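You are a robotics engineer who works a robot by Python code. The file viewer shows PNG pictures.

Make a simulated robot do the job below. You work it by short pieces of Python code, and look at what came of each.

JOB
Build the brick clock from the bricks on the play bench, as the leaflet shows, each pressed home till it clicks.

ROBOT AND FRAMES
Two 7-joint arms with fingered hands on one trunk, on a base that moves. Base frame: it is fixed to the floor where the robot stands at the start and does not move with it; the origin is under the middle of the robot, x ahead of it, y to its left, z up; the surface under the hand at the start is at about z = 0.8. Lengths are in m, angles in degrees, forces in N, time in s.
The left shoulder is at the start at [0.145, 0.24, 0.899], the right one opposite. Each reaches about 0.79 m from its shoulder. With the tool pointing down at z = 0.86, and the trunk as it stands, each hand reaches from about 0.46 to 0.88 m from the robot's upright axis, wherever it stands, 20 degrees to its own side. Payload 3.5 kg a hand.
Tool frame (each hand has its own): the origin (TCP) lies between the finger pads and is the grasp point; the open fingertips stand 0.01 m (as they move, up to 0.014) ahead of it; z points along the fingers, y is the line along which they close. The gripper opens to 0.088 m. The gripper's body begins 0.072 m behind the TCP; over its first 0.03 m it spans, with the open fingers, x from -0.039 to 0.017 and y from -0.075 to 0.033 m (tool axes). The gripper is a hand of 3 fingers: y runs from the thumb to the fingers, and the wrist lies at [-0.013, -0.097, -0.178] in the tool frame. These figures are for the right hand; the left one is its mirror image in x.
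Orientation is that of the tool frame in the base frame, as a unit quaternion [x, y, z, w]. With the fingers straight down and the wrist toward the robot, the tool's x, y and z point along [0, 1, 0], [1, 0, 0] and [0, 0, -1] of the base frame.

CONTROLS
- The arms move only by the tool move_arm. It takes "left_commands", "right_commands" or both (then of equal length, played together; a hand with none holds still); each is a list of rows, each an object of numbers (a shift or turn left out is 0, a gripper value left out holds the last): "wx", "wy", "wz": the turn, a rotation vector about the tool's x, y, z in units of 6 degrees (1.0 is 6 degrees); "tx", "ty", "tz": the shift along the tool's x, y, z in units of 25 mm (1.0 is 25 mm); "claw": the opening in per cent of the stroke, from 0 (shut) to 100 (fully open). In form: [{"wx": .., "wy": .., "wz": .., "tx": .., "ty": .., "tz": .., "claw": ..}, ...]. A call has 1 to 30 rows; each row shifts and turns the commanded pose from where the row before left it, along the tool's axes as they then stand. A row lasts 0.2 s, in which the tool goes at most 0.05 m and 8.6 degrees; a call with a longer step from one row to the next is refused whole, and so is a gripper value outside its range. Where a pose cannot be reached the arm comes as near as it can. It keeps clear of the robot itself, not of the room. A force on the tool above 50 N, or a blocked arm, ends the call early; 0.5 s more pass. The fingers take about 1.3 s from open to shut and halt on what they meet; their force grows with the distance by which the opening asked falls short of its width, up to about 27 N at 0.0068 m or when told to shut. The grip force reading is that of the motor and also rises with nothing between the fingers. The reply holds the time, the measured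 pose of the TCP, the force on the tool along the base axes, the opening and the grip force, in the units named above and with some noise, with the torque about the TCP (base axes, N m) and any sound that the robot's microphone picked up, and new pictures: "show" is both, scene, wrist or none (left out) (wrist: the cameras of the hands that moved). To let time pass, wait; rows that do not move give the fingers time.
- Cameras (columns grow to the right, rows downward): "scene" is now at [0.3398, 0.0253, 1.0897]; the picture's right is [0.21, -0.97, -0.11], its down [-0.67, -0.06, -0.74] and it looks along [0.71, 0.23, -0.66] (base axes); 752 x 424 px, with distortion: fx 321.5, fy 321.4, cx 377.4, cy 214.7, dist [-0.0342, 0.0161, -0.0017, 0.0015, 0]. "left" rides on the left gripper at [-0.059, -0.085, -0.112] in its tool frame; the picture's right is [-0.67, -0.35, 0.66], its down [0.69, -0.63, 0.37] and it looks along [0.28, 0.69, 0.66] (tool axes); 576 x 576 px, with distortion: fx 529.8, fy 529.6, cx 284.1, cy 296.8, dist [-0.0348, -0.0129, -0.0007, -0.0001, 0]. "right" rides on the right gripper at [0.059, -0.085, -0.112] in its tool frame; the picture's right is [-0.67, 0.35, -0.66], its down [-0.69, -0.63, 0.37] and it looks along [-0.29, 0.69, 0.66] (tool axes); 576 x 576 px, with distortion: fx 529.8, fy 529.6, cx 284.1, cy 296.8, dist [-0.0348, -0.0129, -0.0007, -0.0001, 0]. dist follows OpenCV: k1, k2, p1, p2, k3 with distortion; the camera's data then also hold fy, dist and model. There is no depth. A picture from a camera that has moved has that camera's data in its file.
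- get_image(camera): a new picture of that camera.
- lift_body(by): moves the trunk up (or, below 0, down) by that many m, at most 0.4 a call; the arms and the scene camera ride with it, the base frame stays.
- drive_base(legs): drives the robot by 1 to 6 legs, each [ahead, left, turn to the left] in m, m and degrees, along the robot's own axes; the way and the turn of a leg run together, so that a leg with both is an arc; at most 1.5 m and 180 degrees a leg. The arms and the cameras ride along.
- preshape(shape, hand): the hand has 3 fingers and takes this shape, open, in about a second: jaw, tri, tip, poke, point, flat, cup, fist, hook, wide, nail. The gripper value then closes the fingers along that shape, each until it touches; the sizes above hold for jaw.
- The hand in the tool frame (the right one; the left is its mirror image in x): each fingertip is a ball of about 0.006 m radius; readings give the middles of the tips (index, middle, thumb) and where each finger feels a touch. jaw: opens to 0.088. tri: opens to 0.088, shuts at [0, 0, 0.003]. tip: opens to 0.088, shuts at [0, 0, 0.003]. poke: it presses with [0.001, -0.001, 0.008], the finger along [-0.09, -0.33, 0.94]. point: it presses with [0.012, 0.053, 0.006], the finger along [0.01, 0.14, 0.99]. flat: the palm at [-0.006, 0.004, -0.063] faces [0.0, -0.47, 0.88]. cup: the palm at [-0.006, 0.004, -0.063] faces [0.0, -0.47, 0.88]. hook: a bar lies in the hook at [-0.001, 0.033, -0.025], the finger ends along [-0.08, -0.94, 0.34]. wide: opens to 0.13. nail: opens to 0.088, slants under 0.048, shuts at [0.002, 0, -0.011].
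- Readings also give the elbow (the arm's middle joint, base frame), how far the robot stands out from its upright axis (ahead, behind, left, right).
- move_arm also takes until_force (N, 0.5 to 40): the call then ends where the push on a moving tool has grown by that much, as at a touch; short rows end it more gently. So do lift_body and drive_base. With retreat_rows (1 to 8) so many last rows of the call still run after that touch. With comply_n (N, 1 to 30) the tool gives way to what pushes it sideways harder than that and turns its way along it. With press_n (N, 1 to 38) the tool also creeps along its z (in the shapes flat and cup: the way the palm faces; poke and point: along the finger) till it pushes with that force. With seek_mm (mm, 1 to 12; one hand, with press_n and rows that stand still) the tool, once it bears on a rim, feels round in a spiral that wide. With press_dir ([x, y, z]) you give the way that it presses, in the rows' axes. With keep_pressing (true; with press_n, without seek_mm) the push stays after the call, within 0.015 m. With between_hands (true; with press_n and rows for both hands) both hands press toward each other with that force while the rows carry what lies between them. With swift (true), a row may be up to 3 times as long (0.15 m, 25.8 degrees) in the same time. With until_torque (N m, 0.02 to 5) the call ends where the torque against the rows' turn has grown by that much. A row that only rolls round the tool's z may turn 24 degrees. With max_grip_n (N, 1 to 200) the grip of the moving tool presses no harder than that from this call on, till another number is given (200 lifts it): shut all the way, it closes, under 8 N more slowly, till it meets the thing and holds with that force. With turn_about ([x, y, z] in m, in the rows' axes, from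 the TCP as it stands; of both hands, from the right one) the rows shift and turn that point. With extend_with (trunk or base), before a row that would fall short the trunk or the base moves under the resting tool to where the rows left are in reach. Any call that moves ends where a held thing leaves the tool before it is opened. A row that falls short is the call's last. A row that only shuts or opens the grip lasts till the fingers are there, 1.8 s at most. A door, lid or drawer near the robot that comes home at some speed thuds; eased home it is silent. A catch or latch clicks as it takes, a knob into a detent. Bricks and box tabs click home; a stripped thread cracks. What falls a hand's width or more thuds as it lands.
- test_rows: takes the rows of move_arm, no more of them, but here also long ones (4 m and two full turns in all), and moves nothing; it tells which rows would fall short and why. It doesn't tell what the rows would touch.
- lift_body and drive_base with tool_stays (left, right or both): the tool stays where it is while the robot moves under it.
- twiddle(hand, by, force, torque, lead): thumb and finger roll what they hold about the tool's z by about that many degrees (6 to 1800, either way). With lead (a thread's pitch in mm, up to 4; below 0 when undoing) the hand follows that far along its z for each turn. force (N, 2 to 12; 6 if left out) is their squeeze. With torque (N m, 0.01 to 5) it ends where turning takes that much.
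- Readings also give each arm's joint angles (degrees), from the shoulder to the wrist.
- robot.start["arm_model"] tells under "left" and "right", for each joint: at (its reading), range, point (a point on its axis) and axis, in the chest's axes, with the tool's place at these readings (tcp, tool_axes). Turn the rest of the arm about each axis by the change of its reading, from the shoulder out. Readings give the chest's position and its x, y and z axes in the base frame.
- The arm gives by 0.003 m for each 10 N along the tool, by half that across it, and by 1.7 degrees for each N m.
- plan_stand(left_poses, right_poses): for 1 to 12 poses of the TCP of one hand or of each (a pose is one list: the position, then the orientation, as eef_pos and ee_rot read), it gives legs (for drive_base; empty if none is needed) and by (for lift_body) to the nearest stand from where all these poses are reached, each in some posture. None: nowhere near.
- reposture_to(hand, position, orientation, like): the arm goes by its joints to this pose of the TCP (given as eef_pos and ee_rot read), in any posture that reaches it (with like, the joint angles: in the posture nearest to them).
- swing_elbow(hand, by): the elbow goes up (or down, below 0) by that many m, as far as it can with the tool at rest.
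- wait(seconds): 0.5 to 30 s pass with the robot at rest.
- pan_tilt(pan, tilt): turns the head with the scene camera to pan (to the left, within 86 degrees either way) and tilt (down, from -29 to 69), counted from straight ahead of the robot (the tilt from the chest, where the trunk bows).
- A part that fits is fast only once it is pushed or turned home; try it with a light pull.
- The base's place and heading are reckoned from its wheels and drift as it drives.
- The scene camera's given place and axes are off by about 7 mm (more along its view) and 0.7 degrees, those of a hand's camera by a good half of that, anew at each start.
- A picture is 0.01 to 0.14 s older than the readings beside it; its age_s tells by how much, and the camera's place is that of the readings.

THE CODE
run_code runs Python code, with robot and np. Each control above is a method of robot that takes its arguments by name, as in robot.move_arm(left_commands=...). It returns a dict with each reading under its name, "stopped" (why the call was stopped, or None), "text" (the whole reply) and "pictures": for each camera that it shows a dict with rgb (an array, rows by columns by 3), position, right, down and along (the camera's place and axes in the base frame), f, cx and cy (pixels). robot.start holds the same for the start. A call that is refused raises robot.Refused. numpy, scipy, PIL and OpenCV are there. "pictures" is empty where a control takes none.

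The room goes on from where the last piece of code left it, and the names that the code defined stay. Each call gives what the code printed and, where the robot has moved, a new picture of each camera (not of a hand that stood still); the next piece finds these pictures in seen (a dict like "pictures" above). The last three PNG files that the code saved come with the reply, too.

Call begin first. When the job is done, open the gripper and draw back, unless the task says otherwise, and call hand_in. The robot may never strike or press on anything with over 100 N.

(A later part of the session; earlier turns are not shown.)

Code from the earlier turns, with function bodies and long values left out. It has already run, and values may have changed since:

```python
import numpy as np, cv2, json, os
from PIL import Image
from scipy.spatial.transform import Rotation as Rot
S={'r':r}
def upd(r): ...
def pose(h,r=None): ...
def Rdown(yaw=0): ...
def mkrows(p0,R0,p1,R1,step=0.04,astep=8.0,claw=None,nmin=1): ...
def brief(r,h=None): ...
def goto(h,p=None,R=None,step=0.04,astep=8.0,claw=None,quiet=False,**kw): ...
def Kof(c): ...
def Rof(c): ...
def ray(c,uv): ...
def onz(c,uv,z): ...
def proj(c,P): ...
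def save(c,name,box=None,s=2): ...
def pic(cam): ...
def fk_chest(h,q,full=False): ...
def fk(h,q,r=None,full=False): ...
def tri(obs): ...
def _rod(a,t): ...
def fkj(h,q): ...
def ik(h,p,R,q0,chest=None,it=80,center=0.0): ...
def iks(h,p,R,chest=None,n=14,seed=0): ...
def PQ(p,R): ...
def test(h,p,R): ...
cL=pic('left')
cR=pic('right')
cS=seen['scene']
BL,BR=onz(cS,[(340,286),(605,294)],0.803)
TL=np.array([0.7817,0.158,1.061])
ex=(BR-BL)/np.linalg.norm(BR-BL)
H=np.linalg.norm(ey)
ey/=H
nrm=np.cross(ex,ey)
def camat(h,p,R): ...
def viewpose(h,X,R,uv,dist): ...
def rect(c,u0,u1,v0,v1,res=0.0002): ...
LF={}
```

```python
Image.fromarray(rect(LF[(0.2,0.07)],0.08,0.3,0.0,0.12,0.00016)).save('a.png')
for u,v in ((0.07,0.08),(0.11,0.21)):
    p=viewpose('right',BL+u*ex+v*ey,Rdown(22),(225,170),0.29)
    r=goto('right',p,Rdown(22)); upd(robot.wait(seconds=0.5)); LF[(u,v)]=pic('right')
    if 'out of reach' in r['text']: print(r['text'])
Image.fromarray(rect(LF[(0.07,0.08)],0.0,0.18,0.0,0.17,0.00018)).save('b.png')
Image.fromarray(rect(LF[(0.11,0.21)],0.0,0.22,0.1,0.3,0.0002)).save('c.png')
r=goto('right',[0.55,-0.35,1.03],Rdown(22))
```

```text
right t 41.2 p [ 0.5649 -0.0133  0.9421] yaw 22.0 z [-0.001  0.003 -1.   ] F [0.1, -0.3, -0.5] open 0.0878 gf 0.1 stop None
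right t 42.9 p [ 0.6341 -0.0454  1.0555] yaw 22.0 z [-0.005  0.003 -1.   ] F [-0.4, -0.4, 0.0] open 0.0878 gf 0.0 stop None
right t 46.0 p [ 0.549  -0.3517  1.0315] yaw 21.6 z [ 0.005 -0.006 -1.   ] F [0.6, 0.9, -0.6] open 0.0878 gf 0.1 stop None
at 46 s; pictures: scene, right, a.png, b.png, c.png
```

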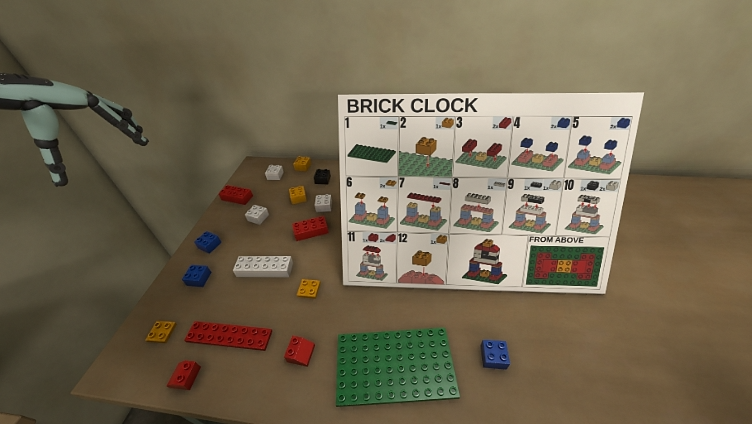

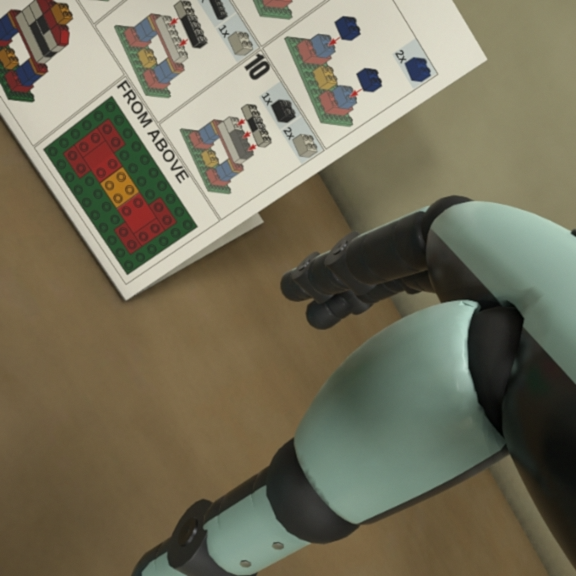

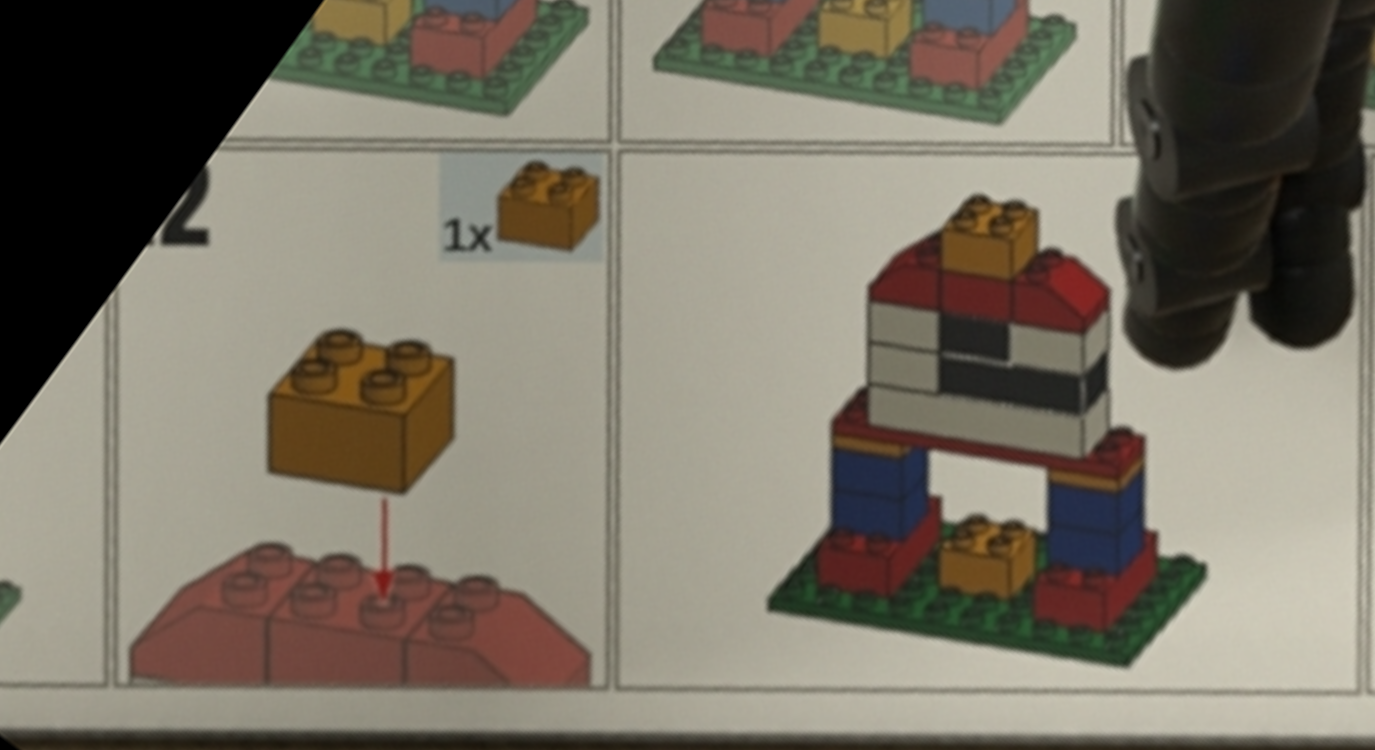

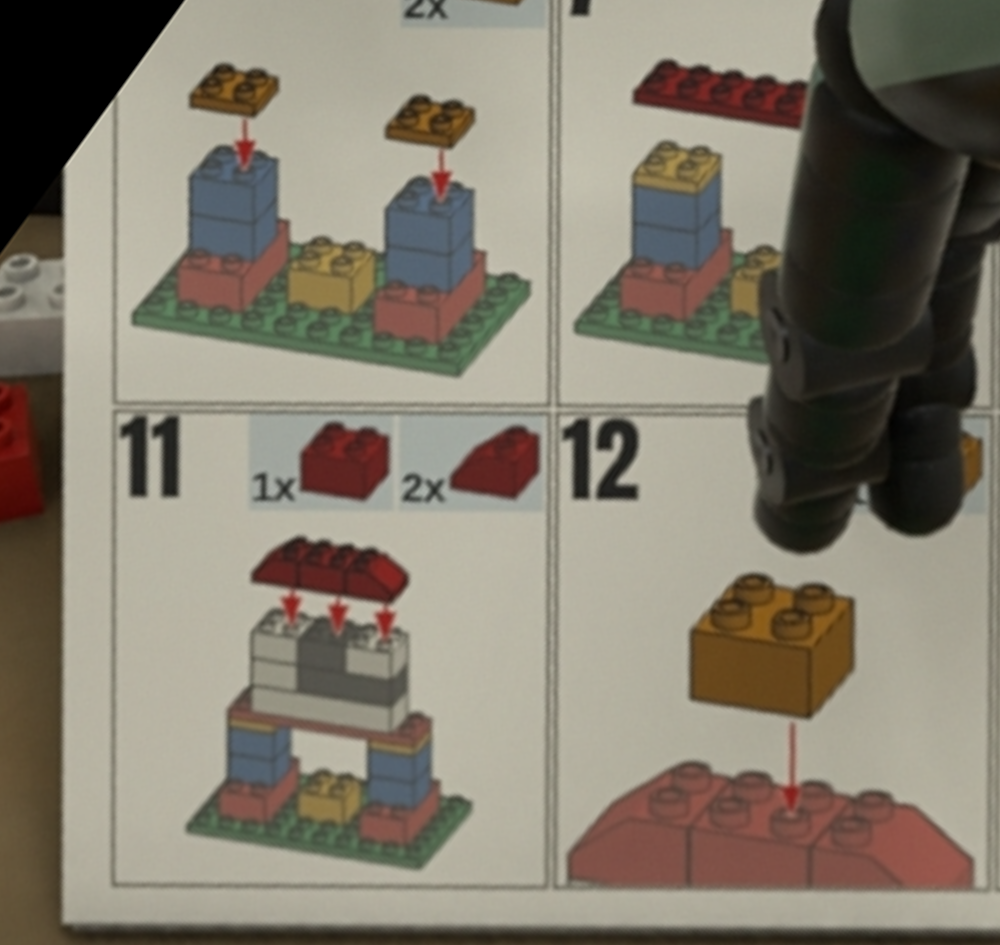

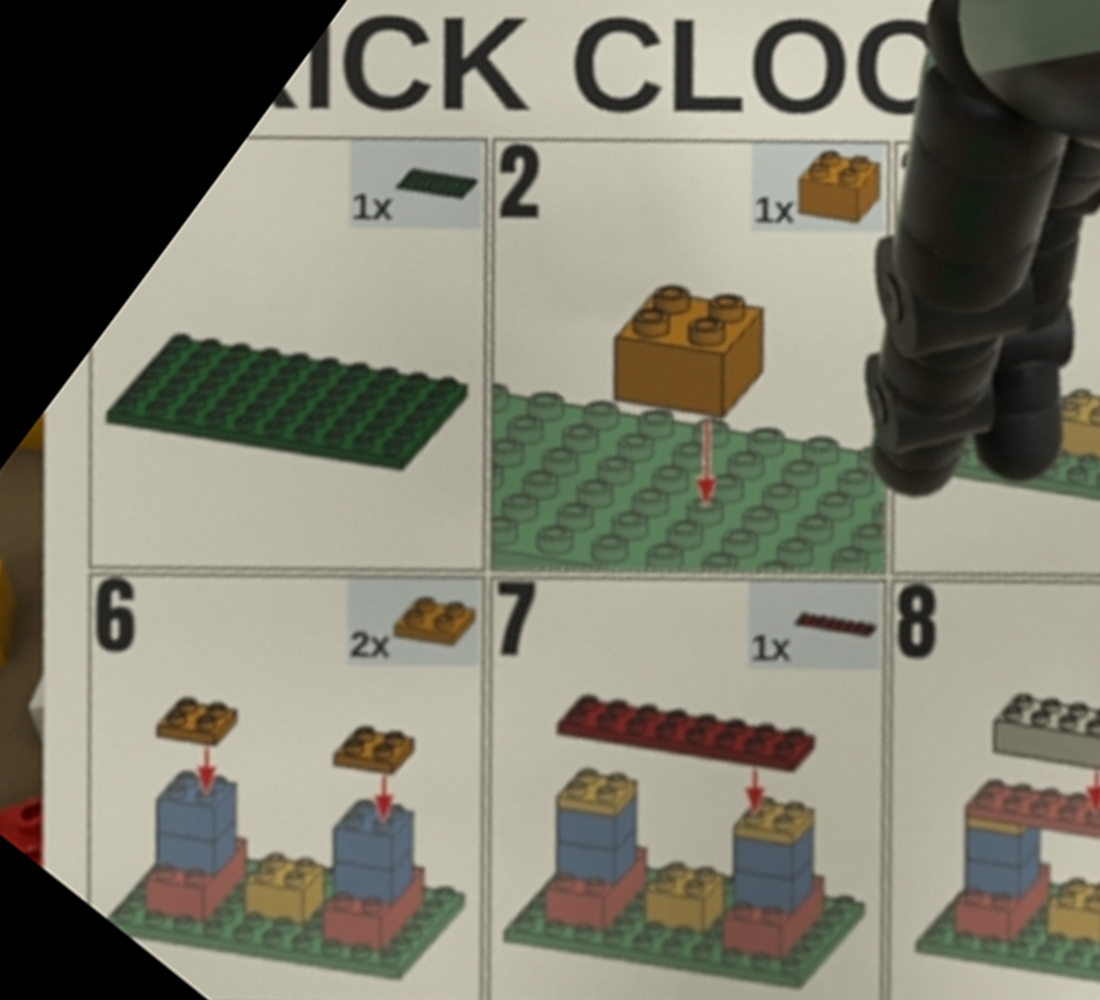

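```python
def chestat(bx,by,hz,yaw=0):
    zs=[0.8908,0.9158,1.0616,1.247];xs=[0.128,0.1155,0.048,-0.012];ps=[30,27.8,14.5,2.9]
    Rz=Rot.from_euler('z',yaw,degrees=True)
    return (np.array([bx,by,0])+Rz.apply([np.interp(hz,zs,xs),0,hz]),(Rz*Rot.from_euler('y',np.interp(hz,zs,ps),degrees=True)).as_matrix())
qn=np.array([100,80,-50,110,110,-95,90.])
for bx in (0.0,0.06,0.127):
  for hz in (0.92,1.0,1.06,1.15):
    ch=chestat(bx,0,hz); s=''
    for p,y in (([0.53,-0.01,0.82],11),([0.51,0.09,0.82],11),([0.52,0.04,0.98],11),([0.5,0.42,0.81],0),([0.82,0.3,0.81],0),([0.95,0.18,0.81],0)):
        q,e,m,pts=ik('left',p,Rdown(y),qn,ch,center=0.3); s+=' | %s m%2d'%('ok ' if e<1e-3 else 'NO ',m)
    print(bx,hz,s)
r=goto('left',[0.52,0.25,0.97],Rdown(0)); print(r['left_joint angles'])
r=goto('left',[0.53,0.10,0.88],Rdown(11)); print(r['text'])
c=pic('left'); save(c,'a.png',s=2)
```

```text
0.0 0.92  | ok  m25 | ok  m11 | ok  m14 | ok  m17 | ok  m45 | NO  m 4
0.0 1.0  | ok  m26 | ok  m16 | ok  m30 | ok  m22 | NO  m 9 | NO  m 4
0.0 1.06  | ok  m31 | ok  m24 | ok  m33 | ok  m29 | NO  m17 | NO  m 6
0.0 1.15  | ok  m39 | ok  m39 | ok  m37 | ok  m43 | NO  m18 | NO  m19
0.06 0.92  | ok  m15 | ok  m 1 | ok  m 7 | ok  m 5 | ok  m69 | NO  m 4
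0.06 1.0  | ok  m14 | ok  m 5 | ok  m21 | ok  m11 | ok  m59 | NO  m 4
0.06 1.06  | ok  m16 | ok  m12 | ok  m21 | ok  m18 | ok  m40 | NO  m 0
0.06 1.15  | ok  m37 | ok  m26 | ok  m24 | ok  m31 | NO  m23 | NO  m17
0.127 0.92  | ok  m 5 | NO  m 0 | ok  m 0 | NO  m 0 | ok  m48 | ok  m46
0.127 1.0  | ok  m 1 | NO  m 0 | ok  m11 | ok  m 1 | ok  m58 | NO  m 9
0.127 1.06  | ok  m 0 | NO  m 0 | ok  m10 | ok  m 7 | ok  m69 | NO  m17
0.127 1.15  | ok  m22 | ok  m16 | ok  m12 | ok  m20 | ok  m49 | NO  m19
left t 47.6 p [0.5196 0.2492 0.9715] yaw 0.2 z [-0.     0.006 -1.   ] F [-0.6, 0.1, -0.3] open 0.0876 gf 0.0 stop None
[-41.4, 113.3, 75.2, 143.9, 103.3, -83.2, 97.5]
left t 48.8 p [0.5242 0.2299 0.958 ] yaw 1.3 z [-0.003  0.006 -1.   ] F [-0.1, 0.8, -0.6] open 0.0876 gf 0.1 stop None
clock: 48.8
left_eef_pos: [0.5242, 0.2299, 0.958]
left_ee_rot: [0.699, 0.715, 0.001, -0.003]
left_wrist_force: [-0.1, 0.8, -0.6]
left_ft_torque: [0.01, 0.01, 0.01]
left_opening: 0.0876
left_finger_force: 0.1
left_shape: jaw
left_fingertips: [[-0.0055, 0.0491, 0.0026], [0.0085, 0.0503, 0.0037], [0.0002, -0.0498, 0.0008]]
left_joint angles: [-52.7, 119.1, 84.3, 144.1, 99.7, -85.1, 105.8]
left_elbow: [0.3022, 0.4959, 1.1773]
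left hand out of reach, approached as far as the arm can: row 1 (row 1: joint 4 at its end (1 is at the shoulder); short by 0.012 m and 1.0 degrees)
right_eef_pos: [0.548, -0.3504, 1.0313]
right_ee_rot: [0.562, 0.827, 0.0, 0.003]
right_wrist_force: [-0.4, -0.5, 0.2]
right_ft_torque: [-0.04, -0.01, 0.02]
right_opening: 0.0878
right_finger_force: 0.1
right_shape: jaw
right_fingertips: [[0.0042, 0.0485, 0.0019], [-0.0089, 0.05, 0.0025], [-0.0002, -0.0503, 0.0011]]
right_joint angles: [64.9, 131.9, -40.7, 126.6, 138.7, -55.1, 16.0]
right_elbow: [0.188, -0.4883, 1.2214]
left joints allow a turn about the tool's z of: [100.0, -50.0]
trunk travel left (down, up): [-0.145, 0.309]
robot x, y, heading: [0.1265, 0.0001, -0.1]
stands out: [0.483, 0.246, 0.566, 0.563]
chest position: [0.1786, -0.0011, 1.061]
chest axes: [[0.9675, 0.0031, -0.253], [-0.003, 1.0, 0.0004], [0.253, 0.0003, 0.9675]]
head pan, tilt: [10.0, 30.0]
at 49 s; pictures: scene, left, a.png
```

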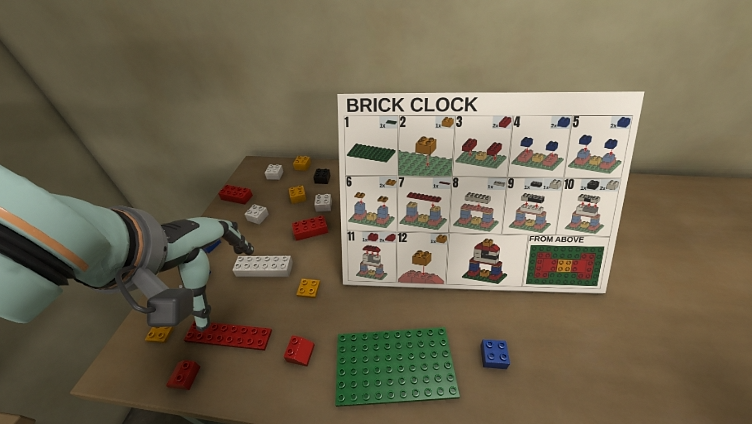

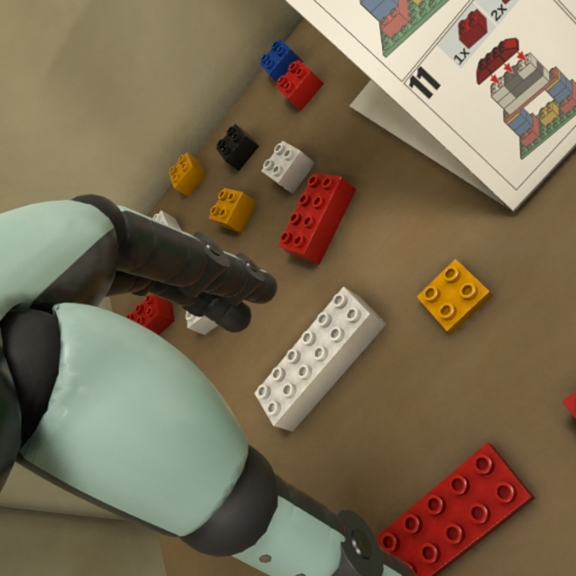

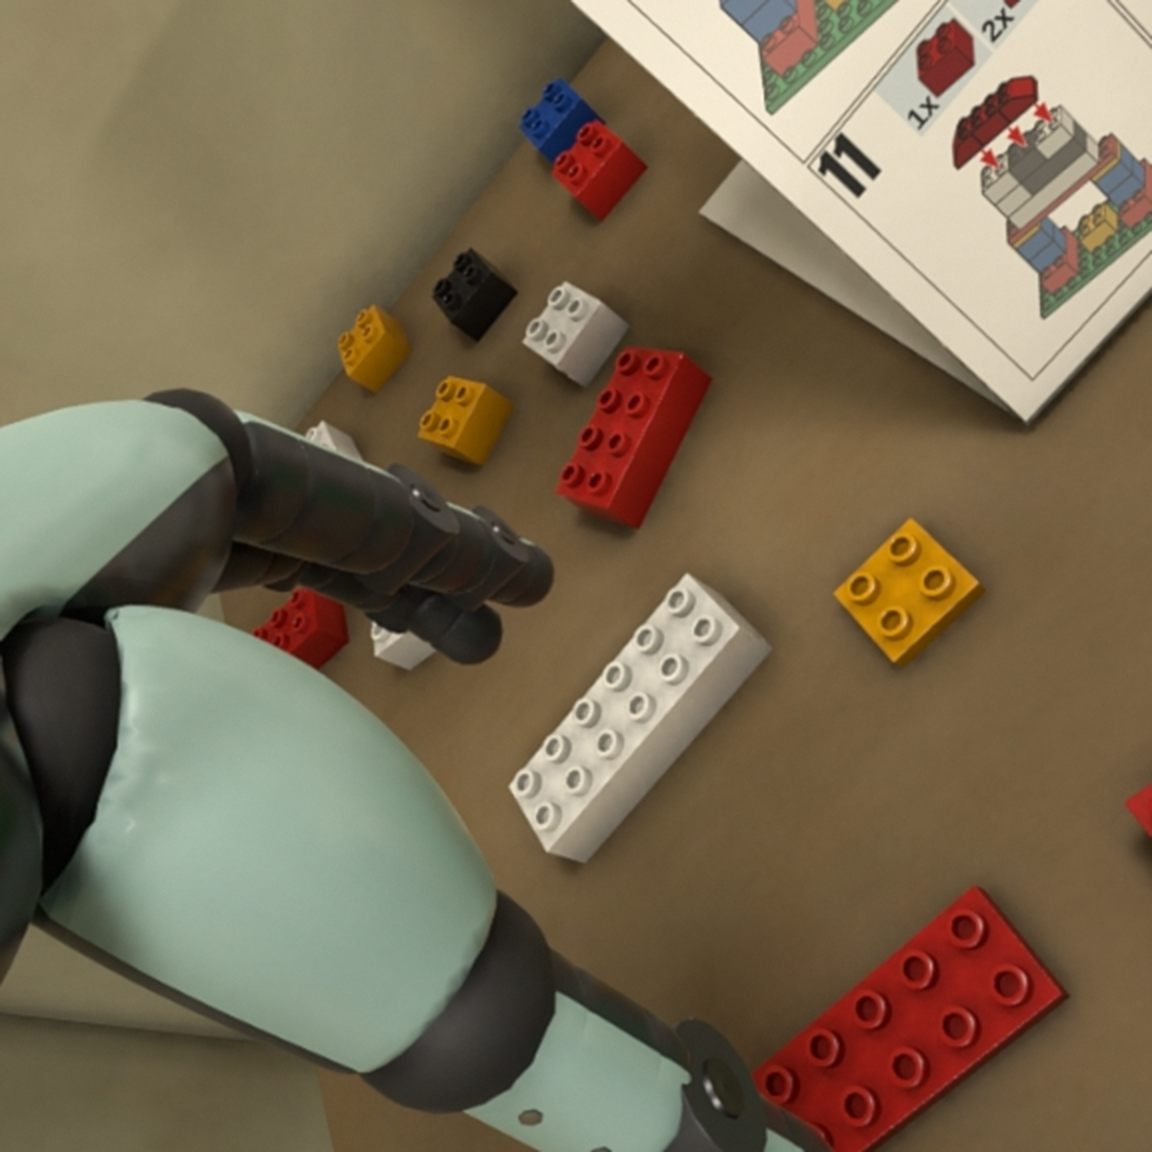

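```python
def goto(h,p=None,R=None,step=0.04,astep=8.0,claw=None,quiet=False,**kw):
    p0,R0=pose(h)
    p=p0 if p is None else np.array(p,float); R=R0 if R is None else R
    rows=mkrows(p0,R0,p,R,step,astep,claw)
    for i in range(0,len(rows),30):
        r=upd(robot.move_arm(**{h+'_commands':rows[i:i+30]},**kw))
        S['short']='out of reach' in r['text']
        extra(r)
        if r['stopped'] or S['short']: break
    if not quiet: brief(r,h)
    return r
STD=('clock','left_','right_','trunk travel','robot x','stands out','chest ','head pan','left joints allow','right joints allow')
def extra(r):
    for l in r['text'].split('\n'):
        if l and (not l.startswith(STD) or 'touch' in l): print('  >>',l)
r=upd(robot.drive_base(legs=[[-0.14,0,0]])); extra(r); brief(r); print(r['robot x, y, heading'])
r=upd(robot.lift_body(by=-0.03)); print(r['chest position'],r['left_joint angles'],r['left_elbow'])
r=goto('left',[0.5,0.2,0.95],Rdown(5)); print(r['left_joint angles'],r['left_elbow'])
r=goto('left',[0.52,0.09,0.88],Rdown(11)); print(r['left_joint angles'],r['left_elbow'])
c=pic('left'); save(c,'a.png',s=2)
```

```text
left t 50.7 p [0.387  0.2311 0.9581] yaw 1.5 z [-0.006  0.003 -1.   ] F [0.8, -0.4, 0.1] open 0.0876 gf 0.0 stop None
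right t 50.7 p [ 0.4096 -0.3526  1.0313] yaw 21.6 z [ 0.005 -0.003 -1.   ] F [0.3, -0.8, -0.9] open 0.0878 gf 0.1 stop None
[-0.014, -0.0006, 0.4]
[0.0532, 0.001, 1.0275] [-56.9, 118.7, 89.3, 144.2, 100.6, -86.6, 105.9] [0.1836, 0.5004, 1.1305]
left t 52.8 p [0.5012 0.1983 0.9504] yaw 4.6 z [-0.008 -0.    -1.   ] F [-0.1, -0.3, -0.3] open 0.0876 gf 0.1 stop None
[-43.0, 135.4, 77.7, 120.5, 104.0, -81.7, 100.7] [0.2494, 0.4448, 1.1627]
  >> left hand out of reach, approached as far as the arm can: row 2 (row 2: joint 2 at its end (1 is at the shoulder); short by 0.004 m and 0.0 degrees)
left t 53.8 p [0.5125 0.1491 0.9174] yaw 8.0 z [ 0.008 -0.007 -1.   ] F [0.2, 0.3, 0.2] open 0.0876 gf 0.1 stop None
[-55.8, 146.4, 86.9, 118.1, 97.3, -88.5, 115.4] [0.2987, 0.4103, 1.1471]
at 54 s; pictures: scene, right, left, a.png
```

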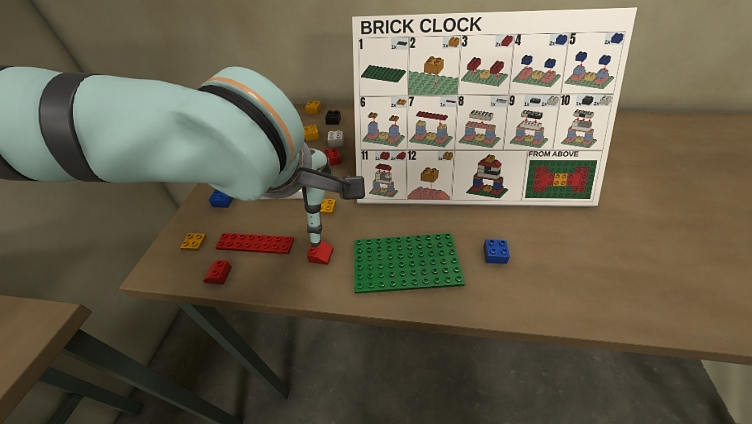

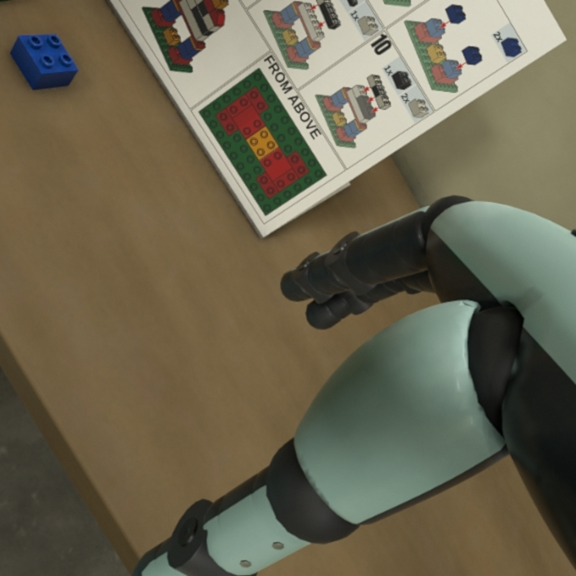

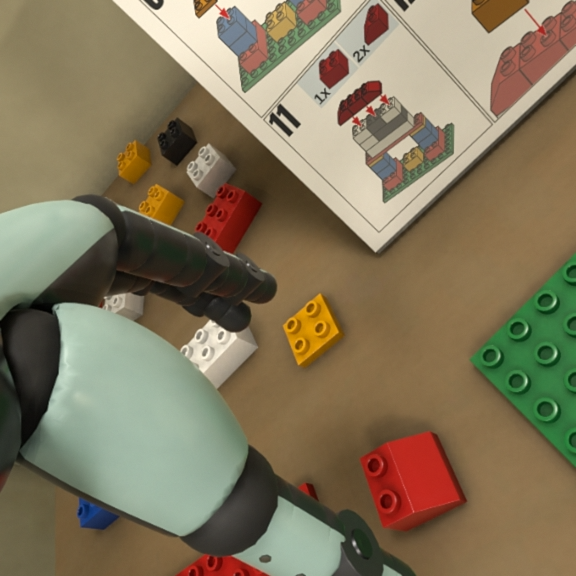

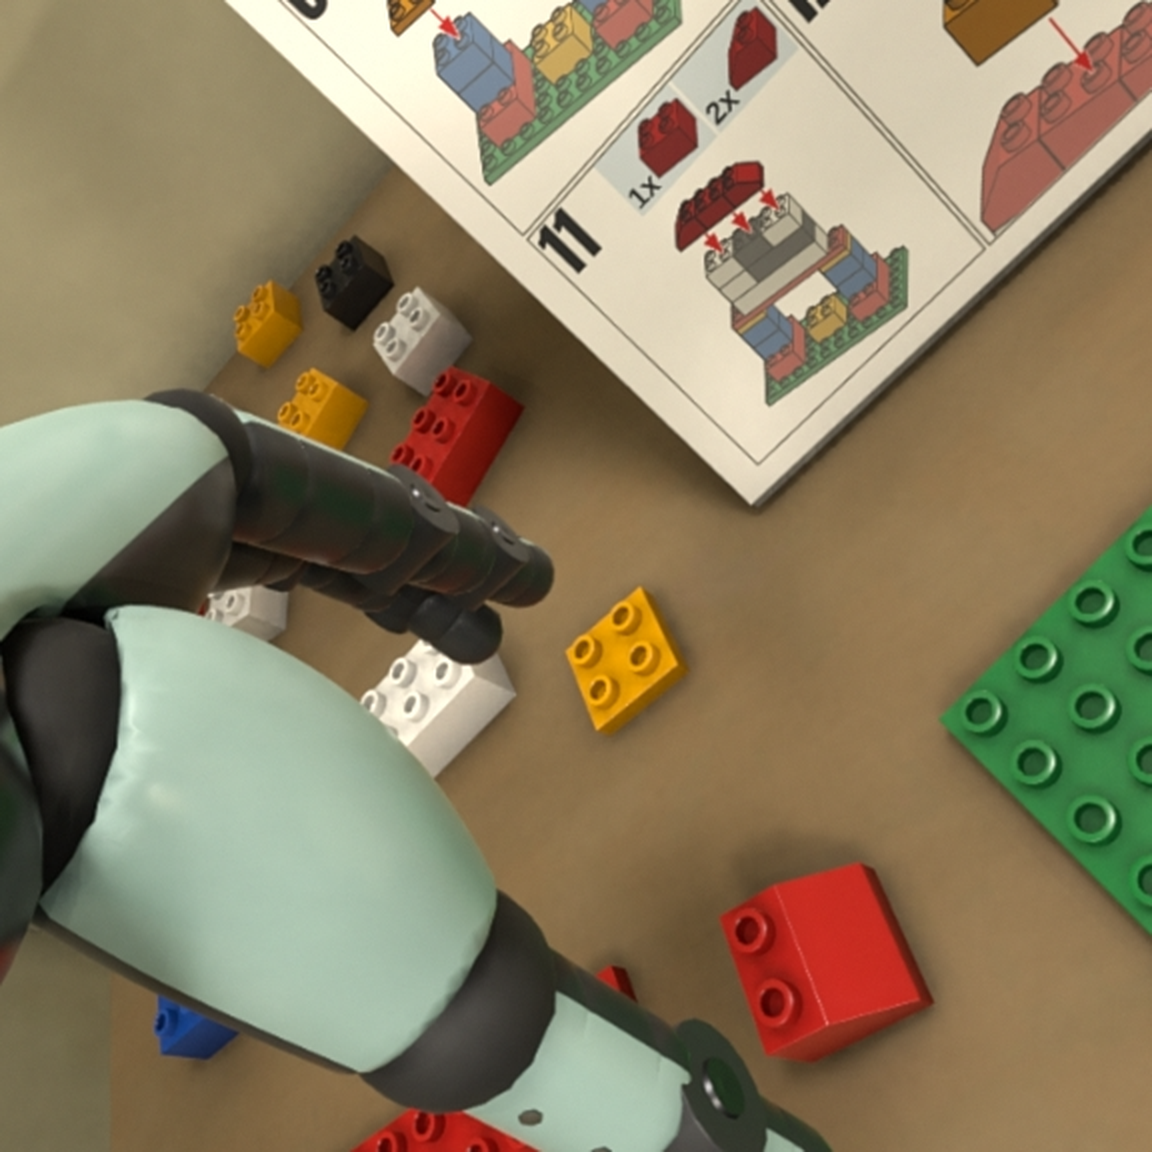

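```python
r=goto('left',[0.47,0.36,1.02],Rdown(0)); print(r['left_joint angles'],r['left_elbow'])
for q,m,el in iks('left',[0.47,0.3,1.02],Rdown(0)): print(np.round(q),round(m),np.round(el,2))
for q,m,el in iks('left',[0.52,0.04,0.85],Rdown(11)): print('plate',np.round(q),round(m),np.round(el,2))
r=upd(robot.reposture_to(hand='left',position=[0.47,0.3,1.02],orientation=Rdown(0).as_quat().tolist(),like=[105,95,-60,120,110,-90,90])); brief(r); extra(r); print(r['left_joint angles'],r['left_elbow'])
r=goto('left',[0.5,0.15,0.95],Rdown(5)); print(r['left_joint angles'],r['left_elbow'])
r=goto('left',[0.50,0.06,0.89],Rdown(11)); print(r['left_joint angles'],r['left_elbow'])
c=pic('left'); save(c,'a.png',s=2)
```

```text
left t 55.5 p [0.4695 0.3597 1.0193] yaw -0.0 z [ 0.001  0.001 -1.   ] F [0.3, -0.1, 0.2] open 0.0876 gf 0.0 stop None
[-38.7, 108.3, 81.0, 114.8, 119.0, -87.4, 63.9] [0.1358, 0.5185, 1.124]
[  3. 119.  38. 120. 120. -80.  72.] 24 [0.15 0.5  1.16]
[  18.  124.   20.  120.  -99.   73. -152.] 20 [0.14 0.48 1.19]
[ 83. 101. -34. 125. 120. -98.  81.] 19 [0.19 0.51 1.11]
[ 106.  105.  -60.  126. -116.   92. -156.] 16 [0.18 0.51 1.13]
[ 138.  -16.   95.  127.  -40. -118.  -40.] 7 [0.33 0.04 1.13]
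[  63.   75.    2.  124. -160.  142.  172.] 0 [0.27 0.49 1.  ]
plate [ 130.   43. -107.  114. -136.   84.  -89.] 28 [0.38 0.28 1.16]
plate [  83.   34.  -52.  113.  161.  146. -152.] 3 [0.39 0.31 0.94]
plate [  55.  -22.   -6.  112.   22. -148.   75.] 1 [0.26 0.09 0.8 ]
left t 59.3 p [0.4706 0.2999 1.02  ] yaw 0.3 z [-0.     0.003 -1.   ] F [-0.2, -1.5, -0.1] open 0.0876 gf 0.1 stop None
right t 59.3 p [ 0.4091 -0.3506  1.0015] yaw 21.6 z [ 0.007 -0.004 -1.   ] F [0.0, -0.3, 0.7] open 0.0878 gf 0.0 stop None
[94.4, 104.0, -47.3, 126.4, 119.1, -94.2, 80.1] [0.181, 0.5135, 1.1285]
left t 61.0 p [0.4984 0.1501 0.9505] yaw 4.5 z [-0.004  0.001 -1.   ] F [-0.3, 0.6, -0.7] open 0.0876 gf 0.0 stop None
[103.5, 70.6, -61.7, 127.9, 107.2, -112.5, 121.1] [0.3336, 0.4338, 1.0964]
left t 62.1 p [0.5018 0.0589 0.889 ] yaw 11.1 z [ 0.    -0.003 -1.   ] F [-0.2, 0.1, -0.8] open 0.0876 gf 0.0 stop None
[108.1, 50.0, -75.1, 121.0, 102.2, -118.1, 144.5] [0.3915, 0.3382, 1.085]
at 62 s; pictures: scene, left, a.png
```

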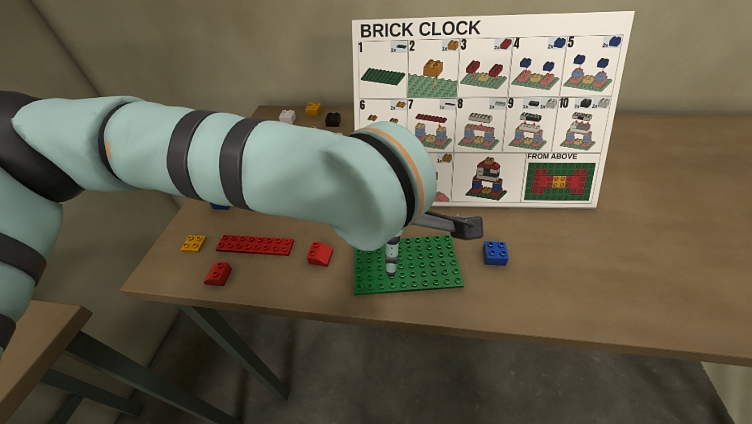

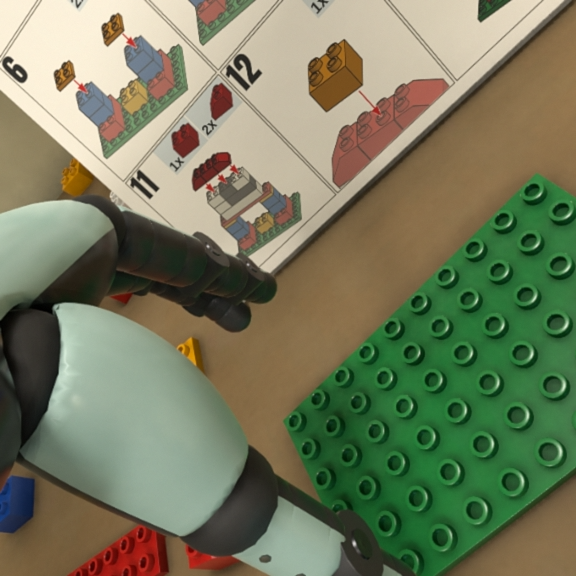

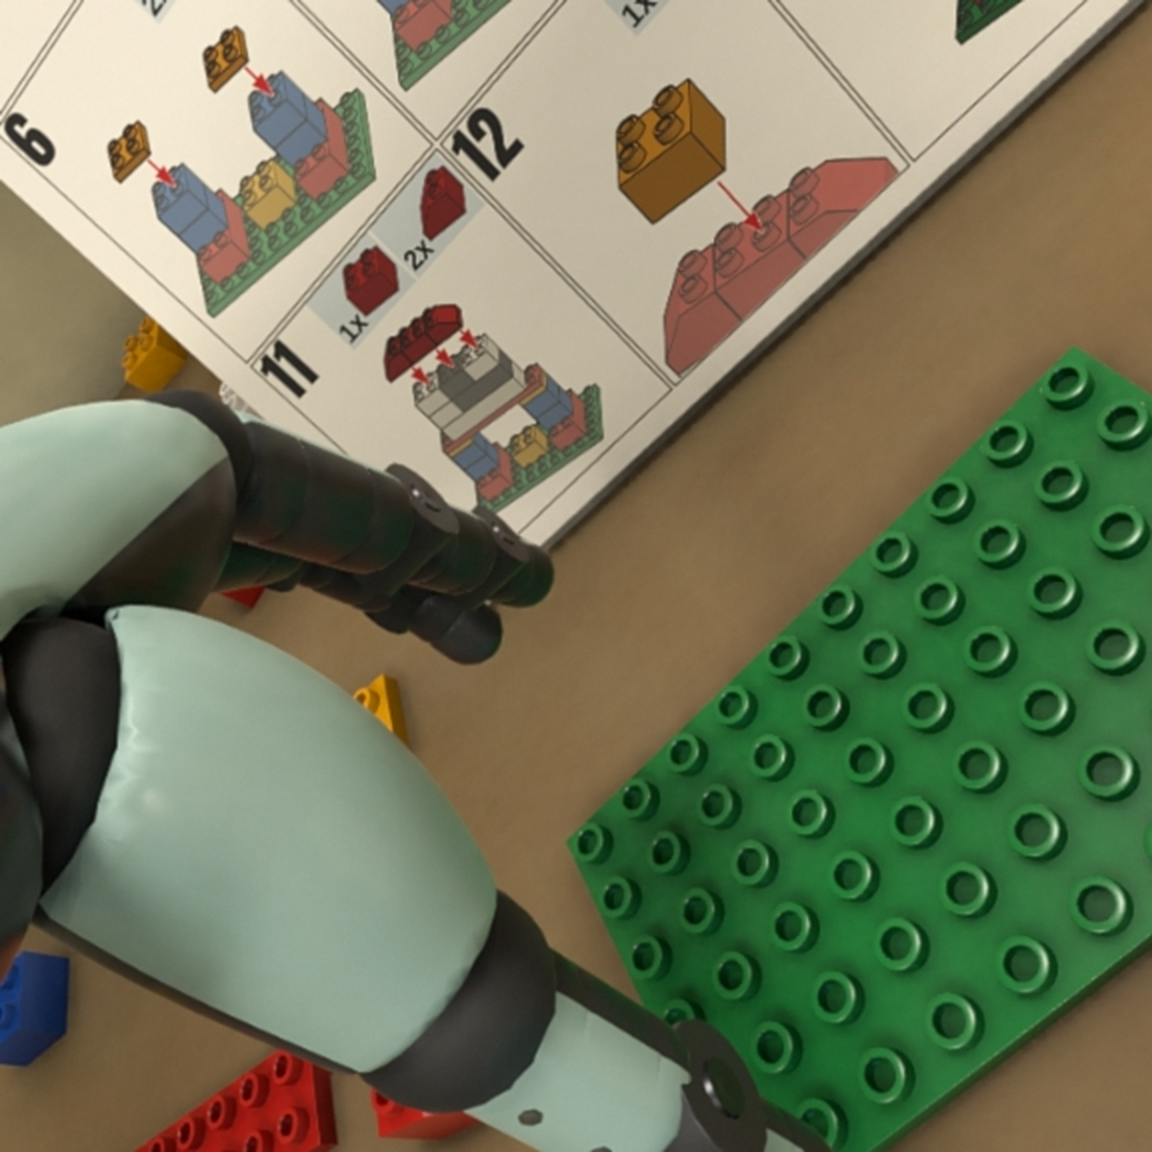

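```python
def snap(h,w=0.5):
    r=upd(robot.wait(seconds=w)); c=pic(h); c=dict(c); c['cam']=h
    if h!='scene': c['tp'],c['tR']=pose(h,r); c['tips']=r[h+'_fingertips']; c['q']=r[h+'_joint angles']
    return c
CAL=[snap('left')]
PC=np.array([0.517,0.042,0.808])
def tilt(yaw,rx=0,ry=0): return Rdown(yaw)*Rot.from_euler('xy',[rx,ry],degrees=True)
for R,uv,d in ((tilt(11),(420,350),0.24),(tilt(11),(400,390),0.19),(tilt(-15),(420,330),0.22),(tilt(-45),(420,340),0.22),(tilt(-75),(410,350),0.21),(tilt(-75),(430,300),0.30),(tilt(-40,-15,0),(420,280),0.23),(tilt(-30,0,15),(420,340),0.23),(tilt(-20,0,-15),(420,340),0.23),(tilt(0,-12,0),(400,200),0.3),(tilt(11),(440,400),0.28)):
    p=viewpose('left',PC,R,uv,d)
    tips=p+R.apply([[0,0.06,0.01],[0,-0.06,0.01]])
    if tips[:,2].min()<0.835 or ((tips-BL)@nrm).min()<0.04: print('skip',p); continue
    r=goto('left',p,R); CAL.append(snap('left'))
    print(r['left_joint angles'])
mont=np.vstack([np.hstack([cv2.resize((CAL[i]['rgb'] if i<len(CAL) else CAL[0]['rgb']*0),(384,384)) for i in range(j,j+4)]) for j in (0,4,8)])
Image.fromarray(mont).save('a.png')
```

```text
left t 63.3 p [0.4757 0.0508 0.8995] yaw 11.1 z [ 0.001  0.004 -1.   ] F [-0.2, -0.1, -0.6] open 0.0876 gf 0.1 stop None
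[112.4, 49.2, -77.1, 124.6, 106.8, -120.0, 150.6]
left t 64.6 p [0.5099 0.0494 0.8552] yaw 11.0 z [ 0.004 -0.001 -1.   ] F [0.2, 0.1, 0.3] open 0.0876 gf 0.1 stop None
[102.8, 46.4, -76.2, 118.5, 95.2, -117.4, 144.2]
left t 66.4 p [0.4917 0.076  0.8788] yaw -15.1 z [-0.001  0.002 -1.   ] F [0.3, -0.4, -0.7] open 0.0876 gf 0.0 stop None
[93.6, 58.7, -63.7, 127.7, 88.6, -100.3, 106.4]
left t 68.5 p [0.5104 0.0786 0.88  ] yaw -44.8 z [ 0.001 -0.002 -1.   ] F [0.7, 0.6, 0.8] open 0.0876 gf 0.0 stop None
[84.3, 61.5, -52.9, 119.7, 93.9, -80.4, 55.7]
left t 70.3 p [0.5287 0.07   0.8727] yaw -75.2 z [ 0.002 -0.004 -1.   ] F [-0.4, -0.6, 0.1] open 0.0876 gf 0.1 stop None
[82.0, 55.5, -48.6, 104.2, 114.6, -79.7, 9.9]
left t 71.9 p [0.5227 0.1314 0.9416] yaw -75.2 z [-0.004  0.001 -1.   ] F [0.6, 0.0, 0.1] open 0.0876 gf 0.2 stop None
[85.7, 66.3, -44.0, 104.6, 129.9, -87.0, 7.7]
left t 73.9 p [0.4872 0.1139 0.8636] yaw -39.5 z [ 0.198 -0.169 -0.965] F [-0.2, 0.6, 0.1] open 0.0876 gf 0.1 stop None
[64.0, 71.7, -42.6, 135.0, 69.6, -65.4, 61.3]
left t 75.7 p [0.4869 0.0577 0.8899] yaw -30.1 z [ 0.128  0.23  -0.965] F [0.1, 0.4, 1.0] open 0.0876 gf 0.1 stop None
[96.6, 51.2, -62.9, 127.2, 91.7, -112.4, 95.7]
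left t 77.5 p [0.497  0.093  0.8799] yaw -19.9 z [-0.084 -0.246 -0.966] F [0.1, -0.1, 0.0] open 0.0876 gf 0.1 stop None
[74.9, 64.1, -44.6, 126.5, 88.9, -84.4, 86.9]
  >> left hand out of reach, approached as far as the arm can: row 3 (row 3: joint 4 at its end (1 is at the shoulder); short by 0.029 m and 7.0 degrees)
left t 79.2 p [0.4332 0.0942 0.8809] yaw -9.6 z [ 0.078 -0.14  -0.987] F [0.8, 0.4, 0.4] open 0.0876 gf 0.1 stop None
[62.2, 43.0, -29.9, 144.4, 96.3, -141.9, 124.6]
left t 80.8 p [0.4813 0.0352 0.9418] yaw 11.4 z [ 0.    -0.003 -1.   ] F [-1.0, -1.2, 0.6] open 0.0876 gf 0.2 stop None
[109.1, 45.0, -64.5, 119.6, 118.1, -135.9, 154.8]
at 81 s; pictures: scene, left, a.png
```

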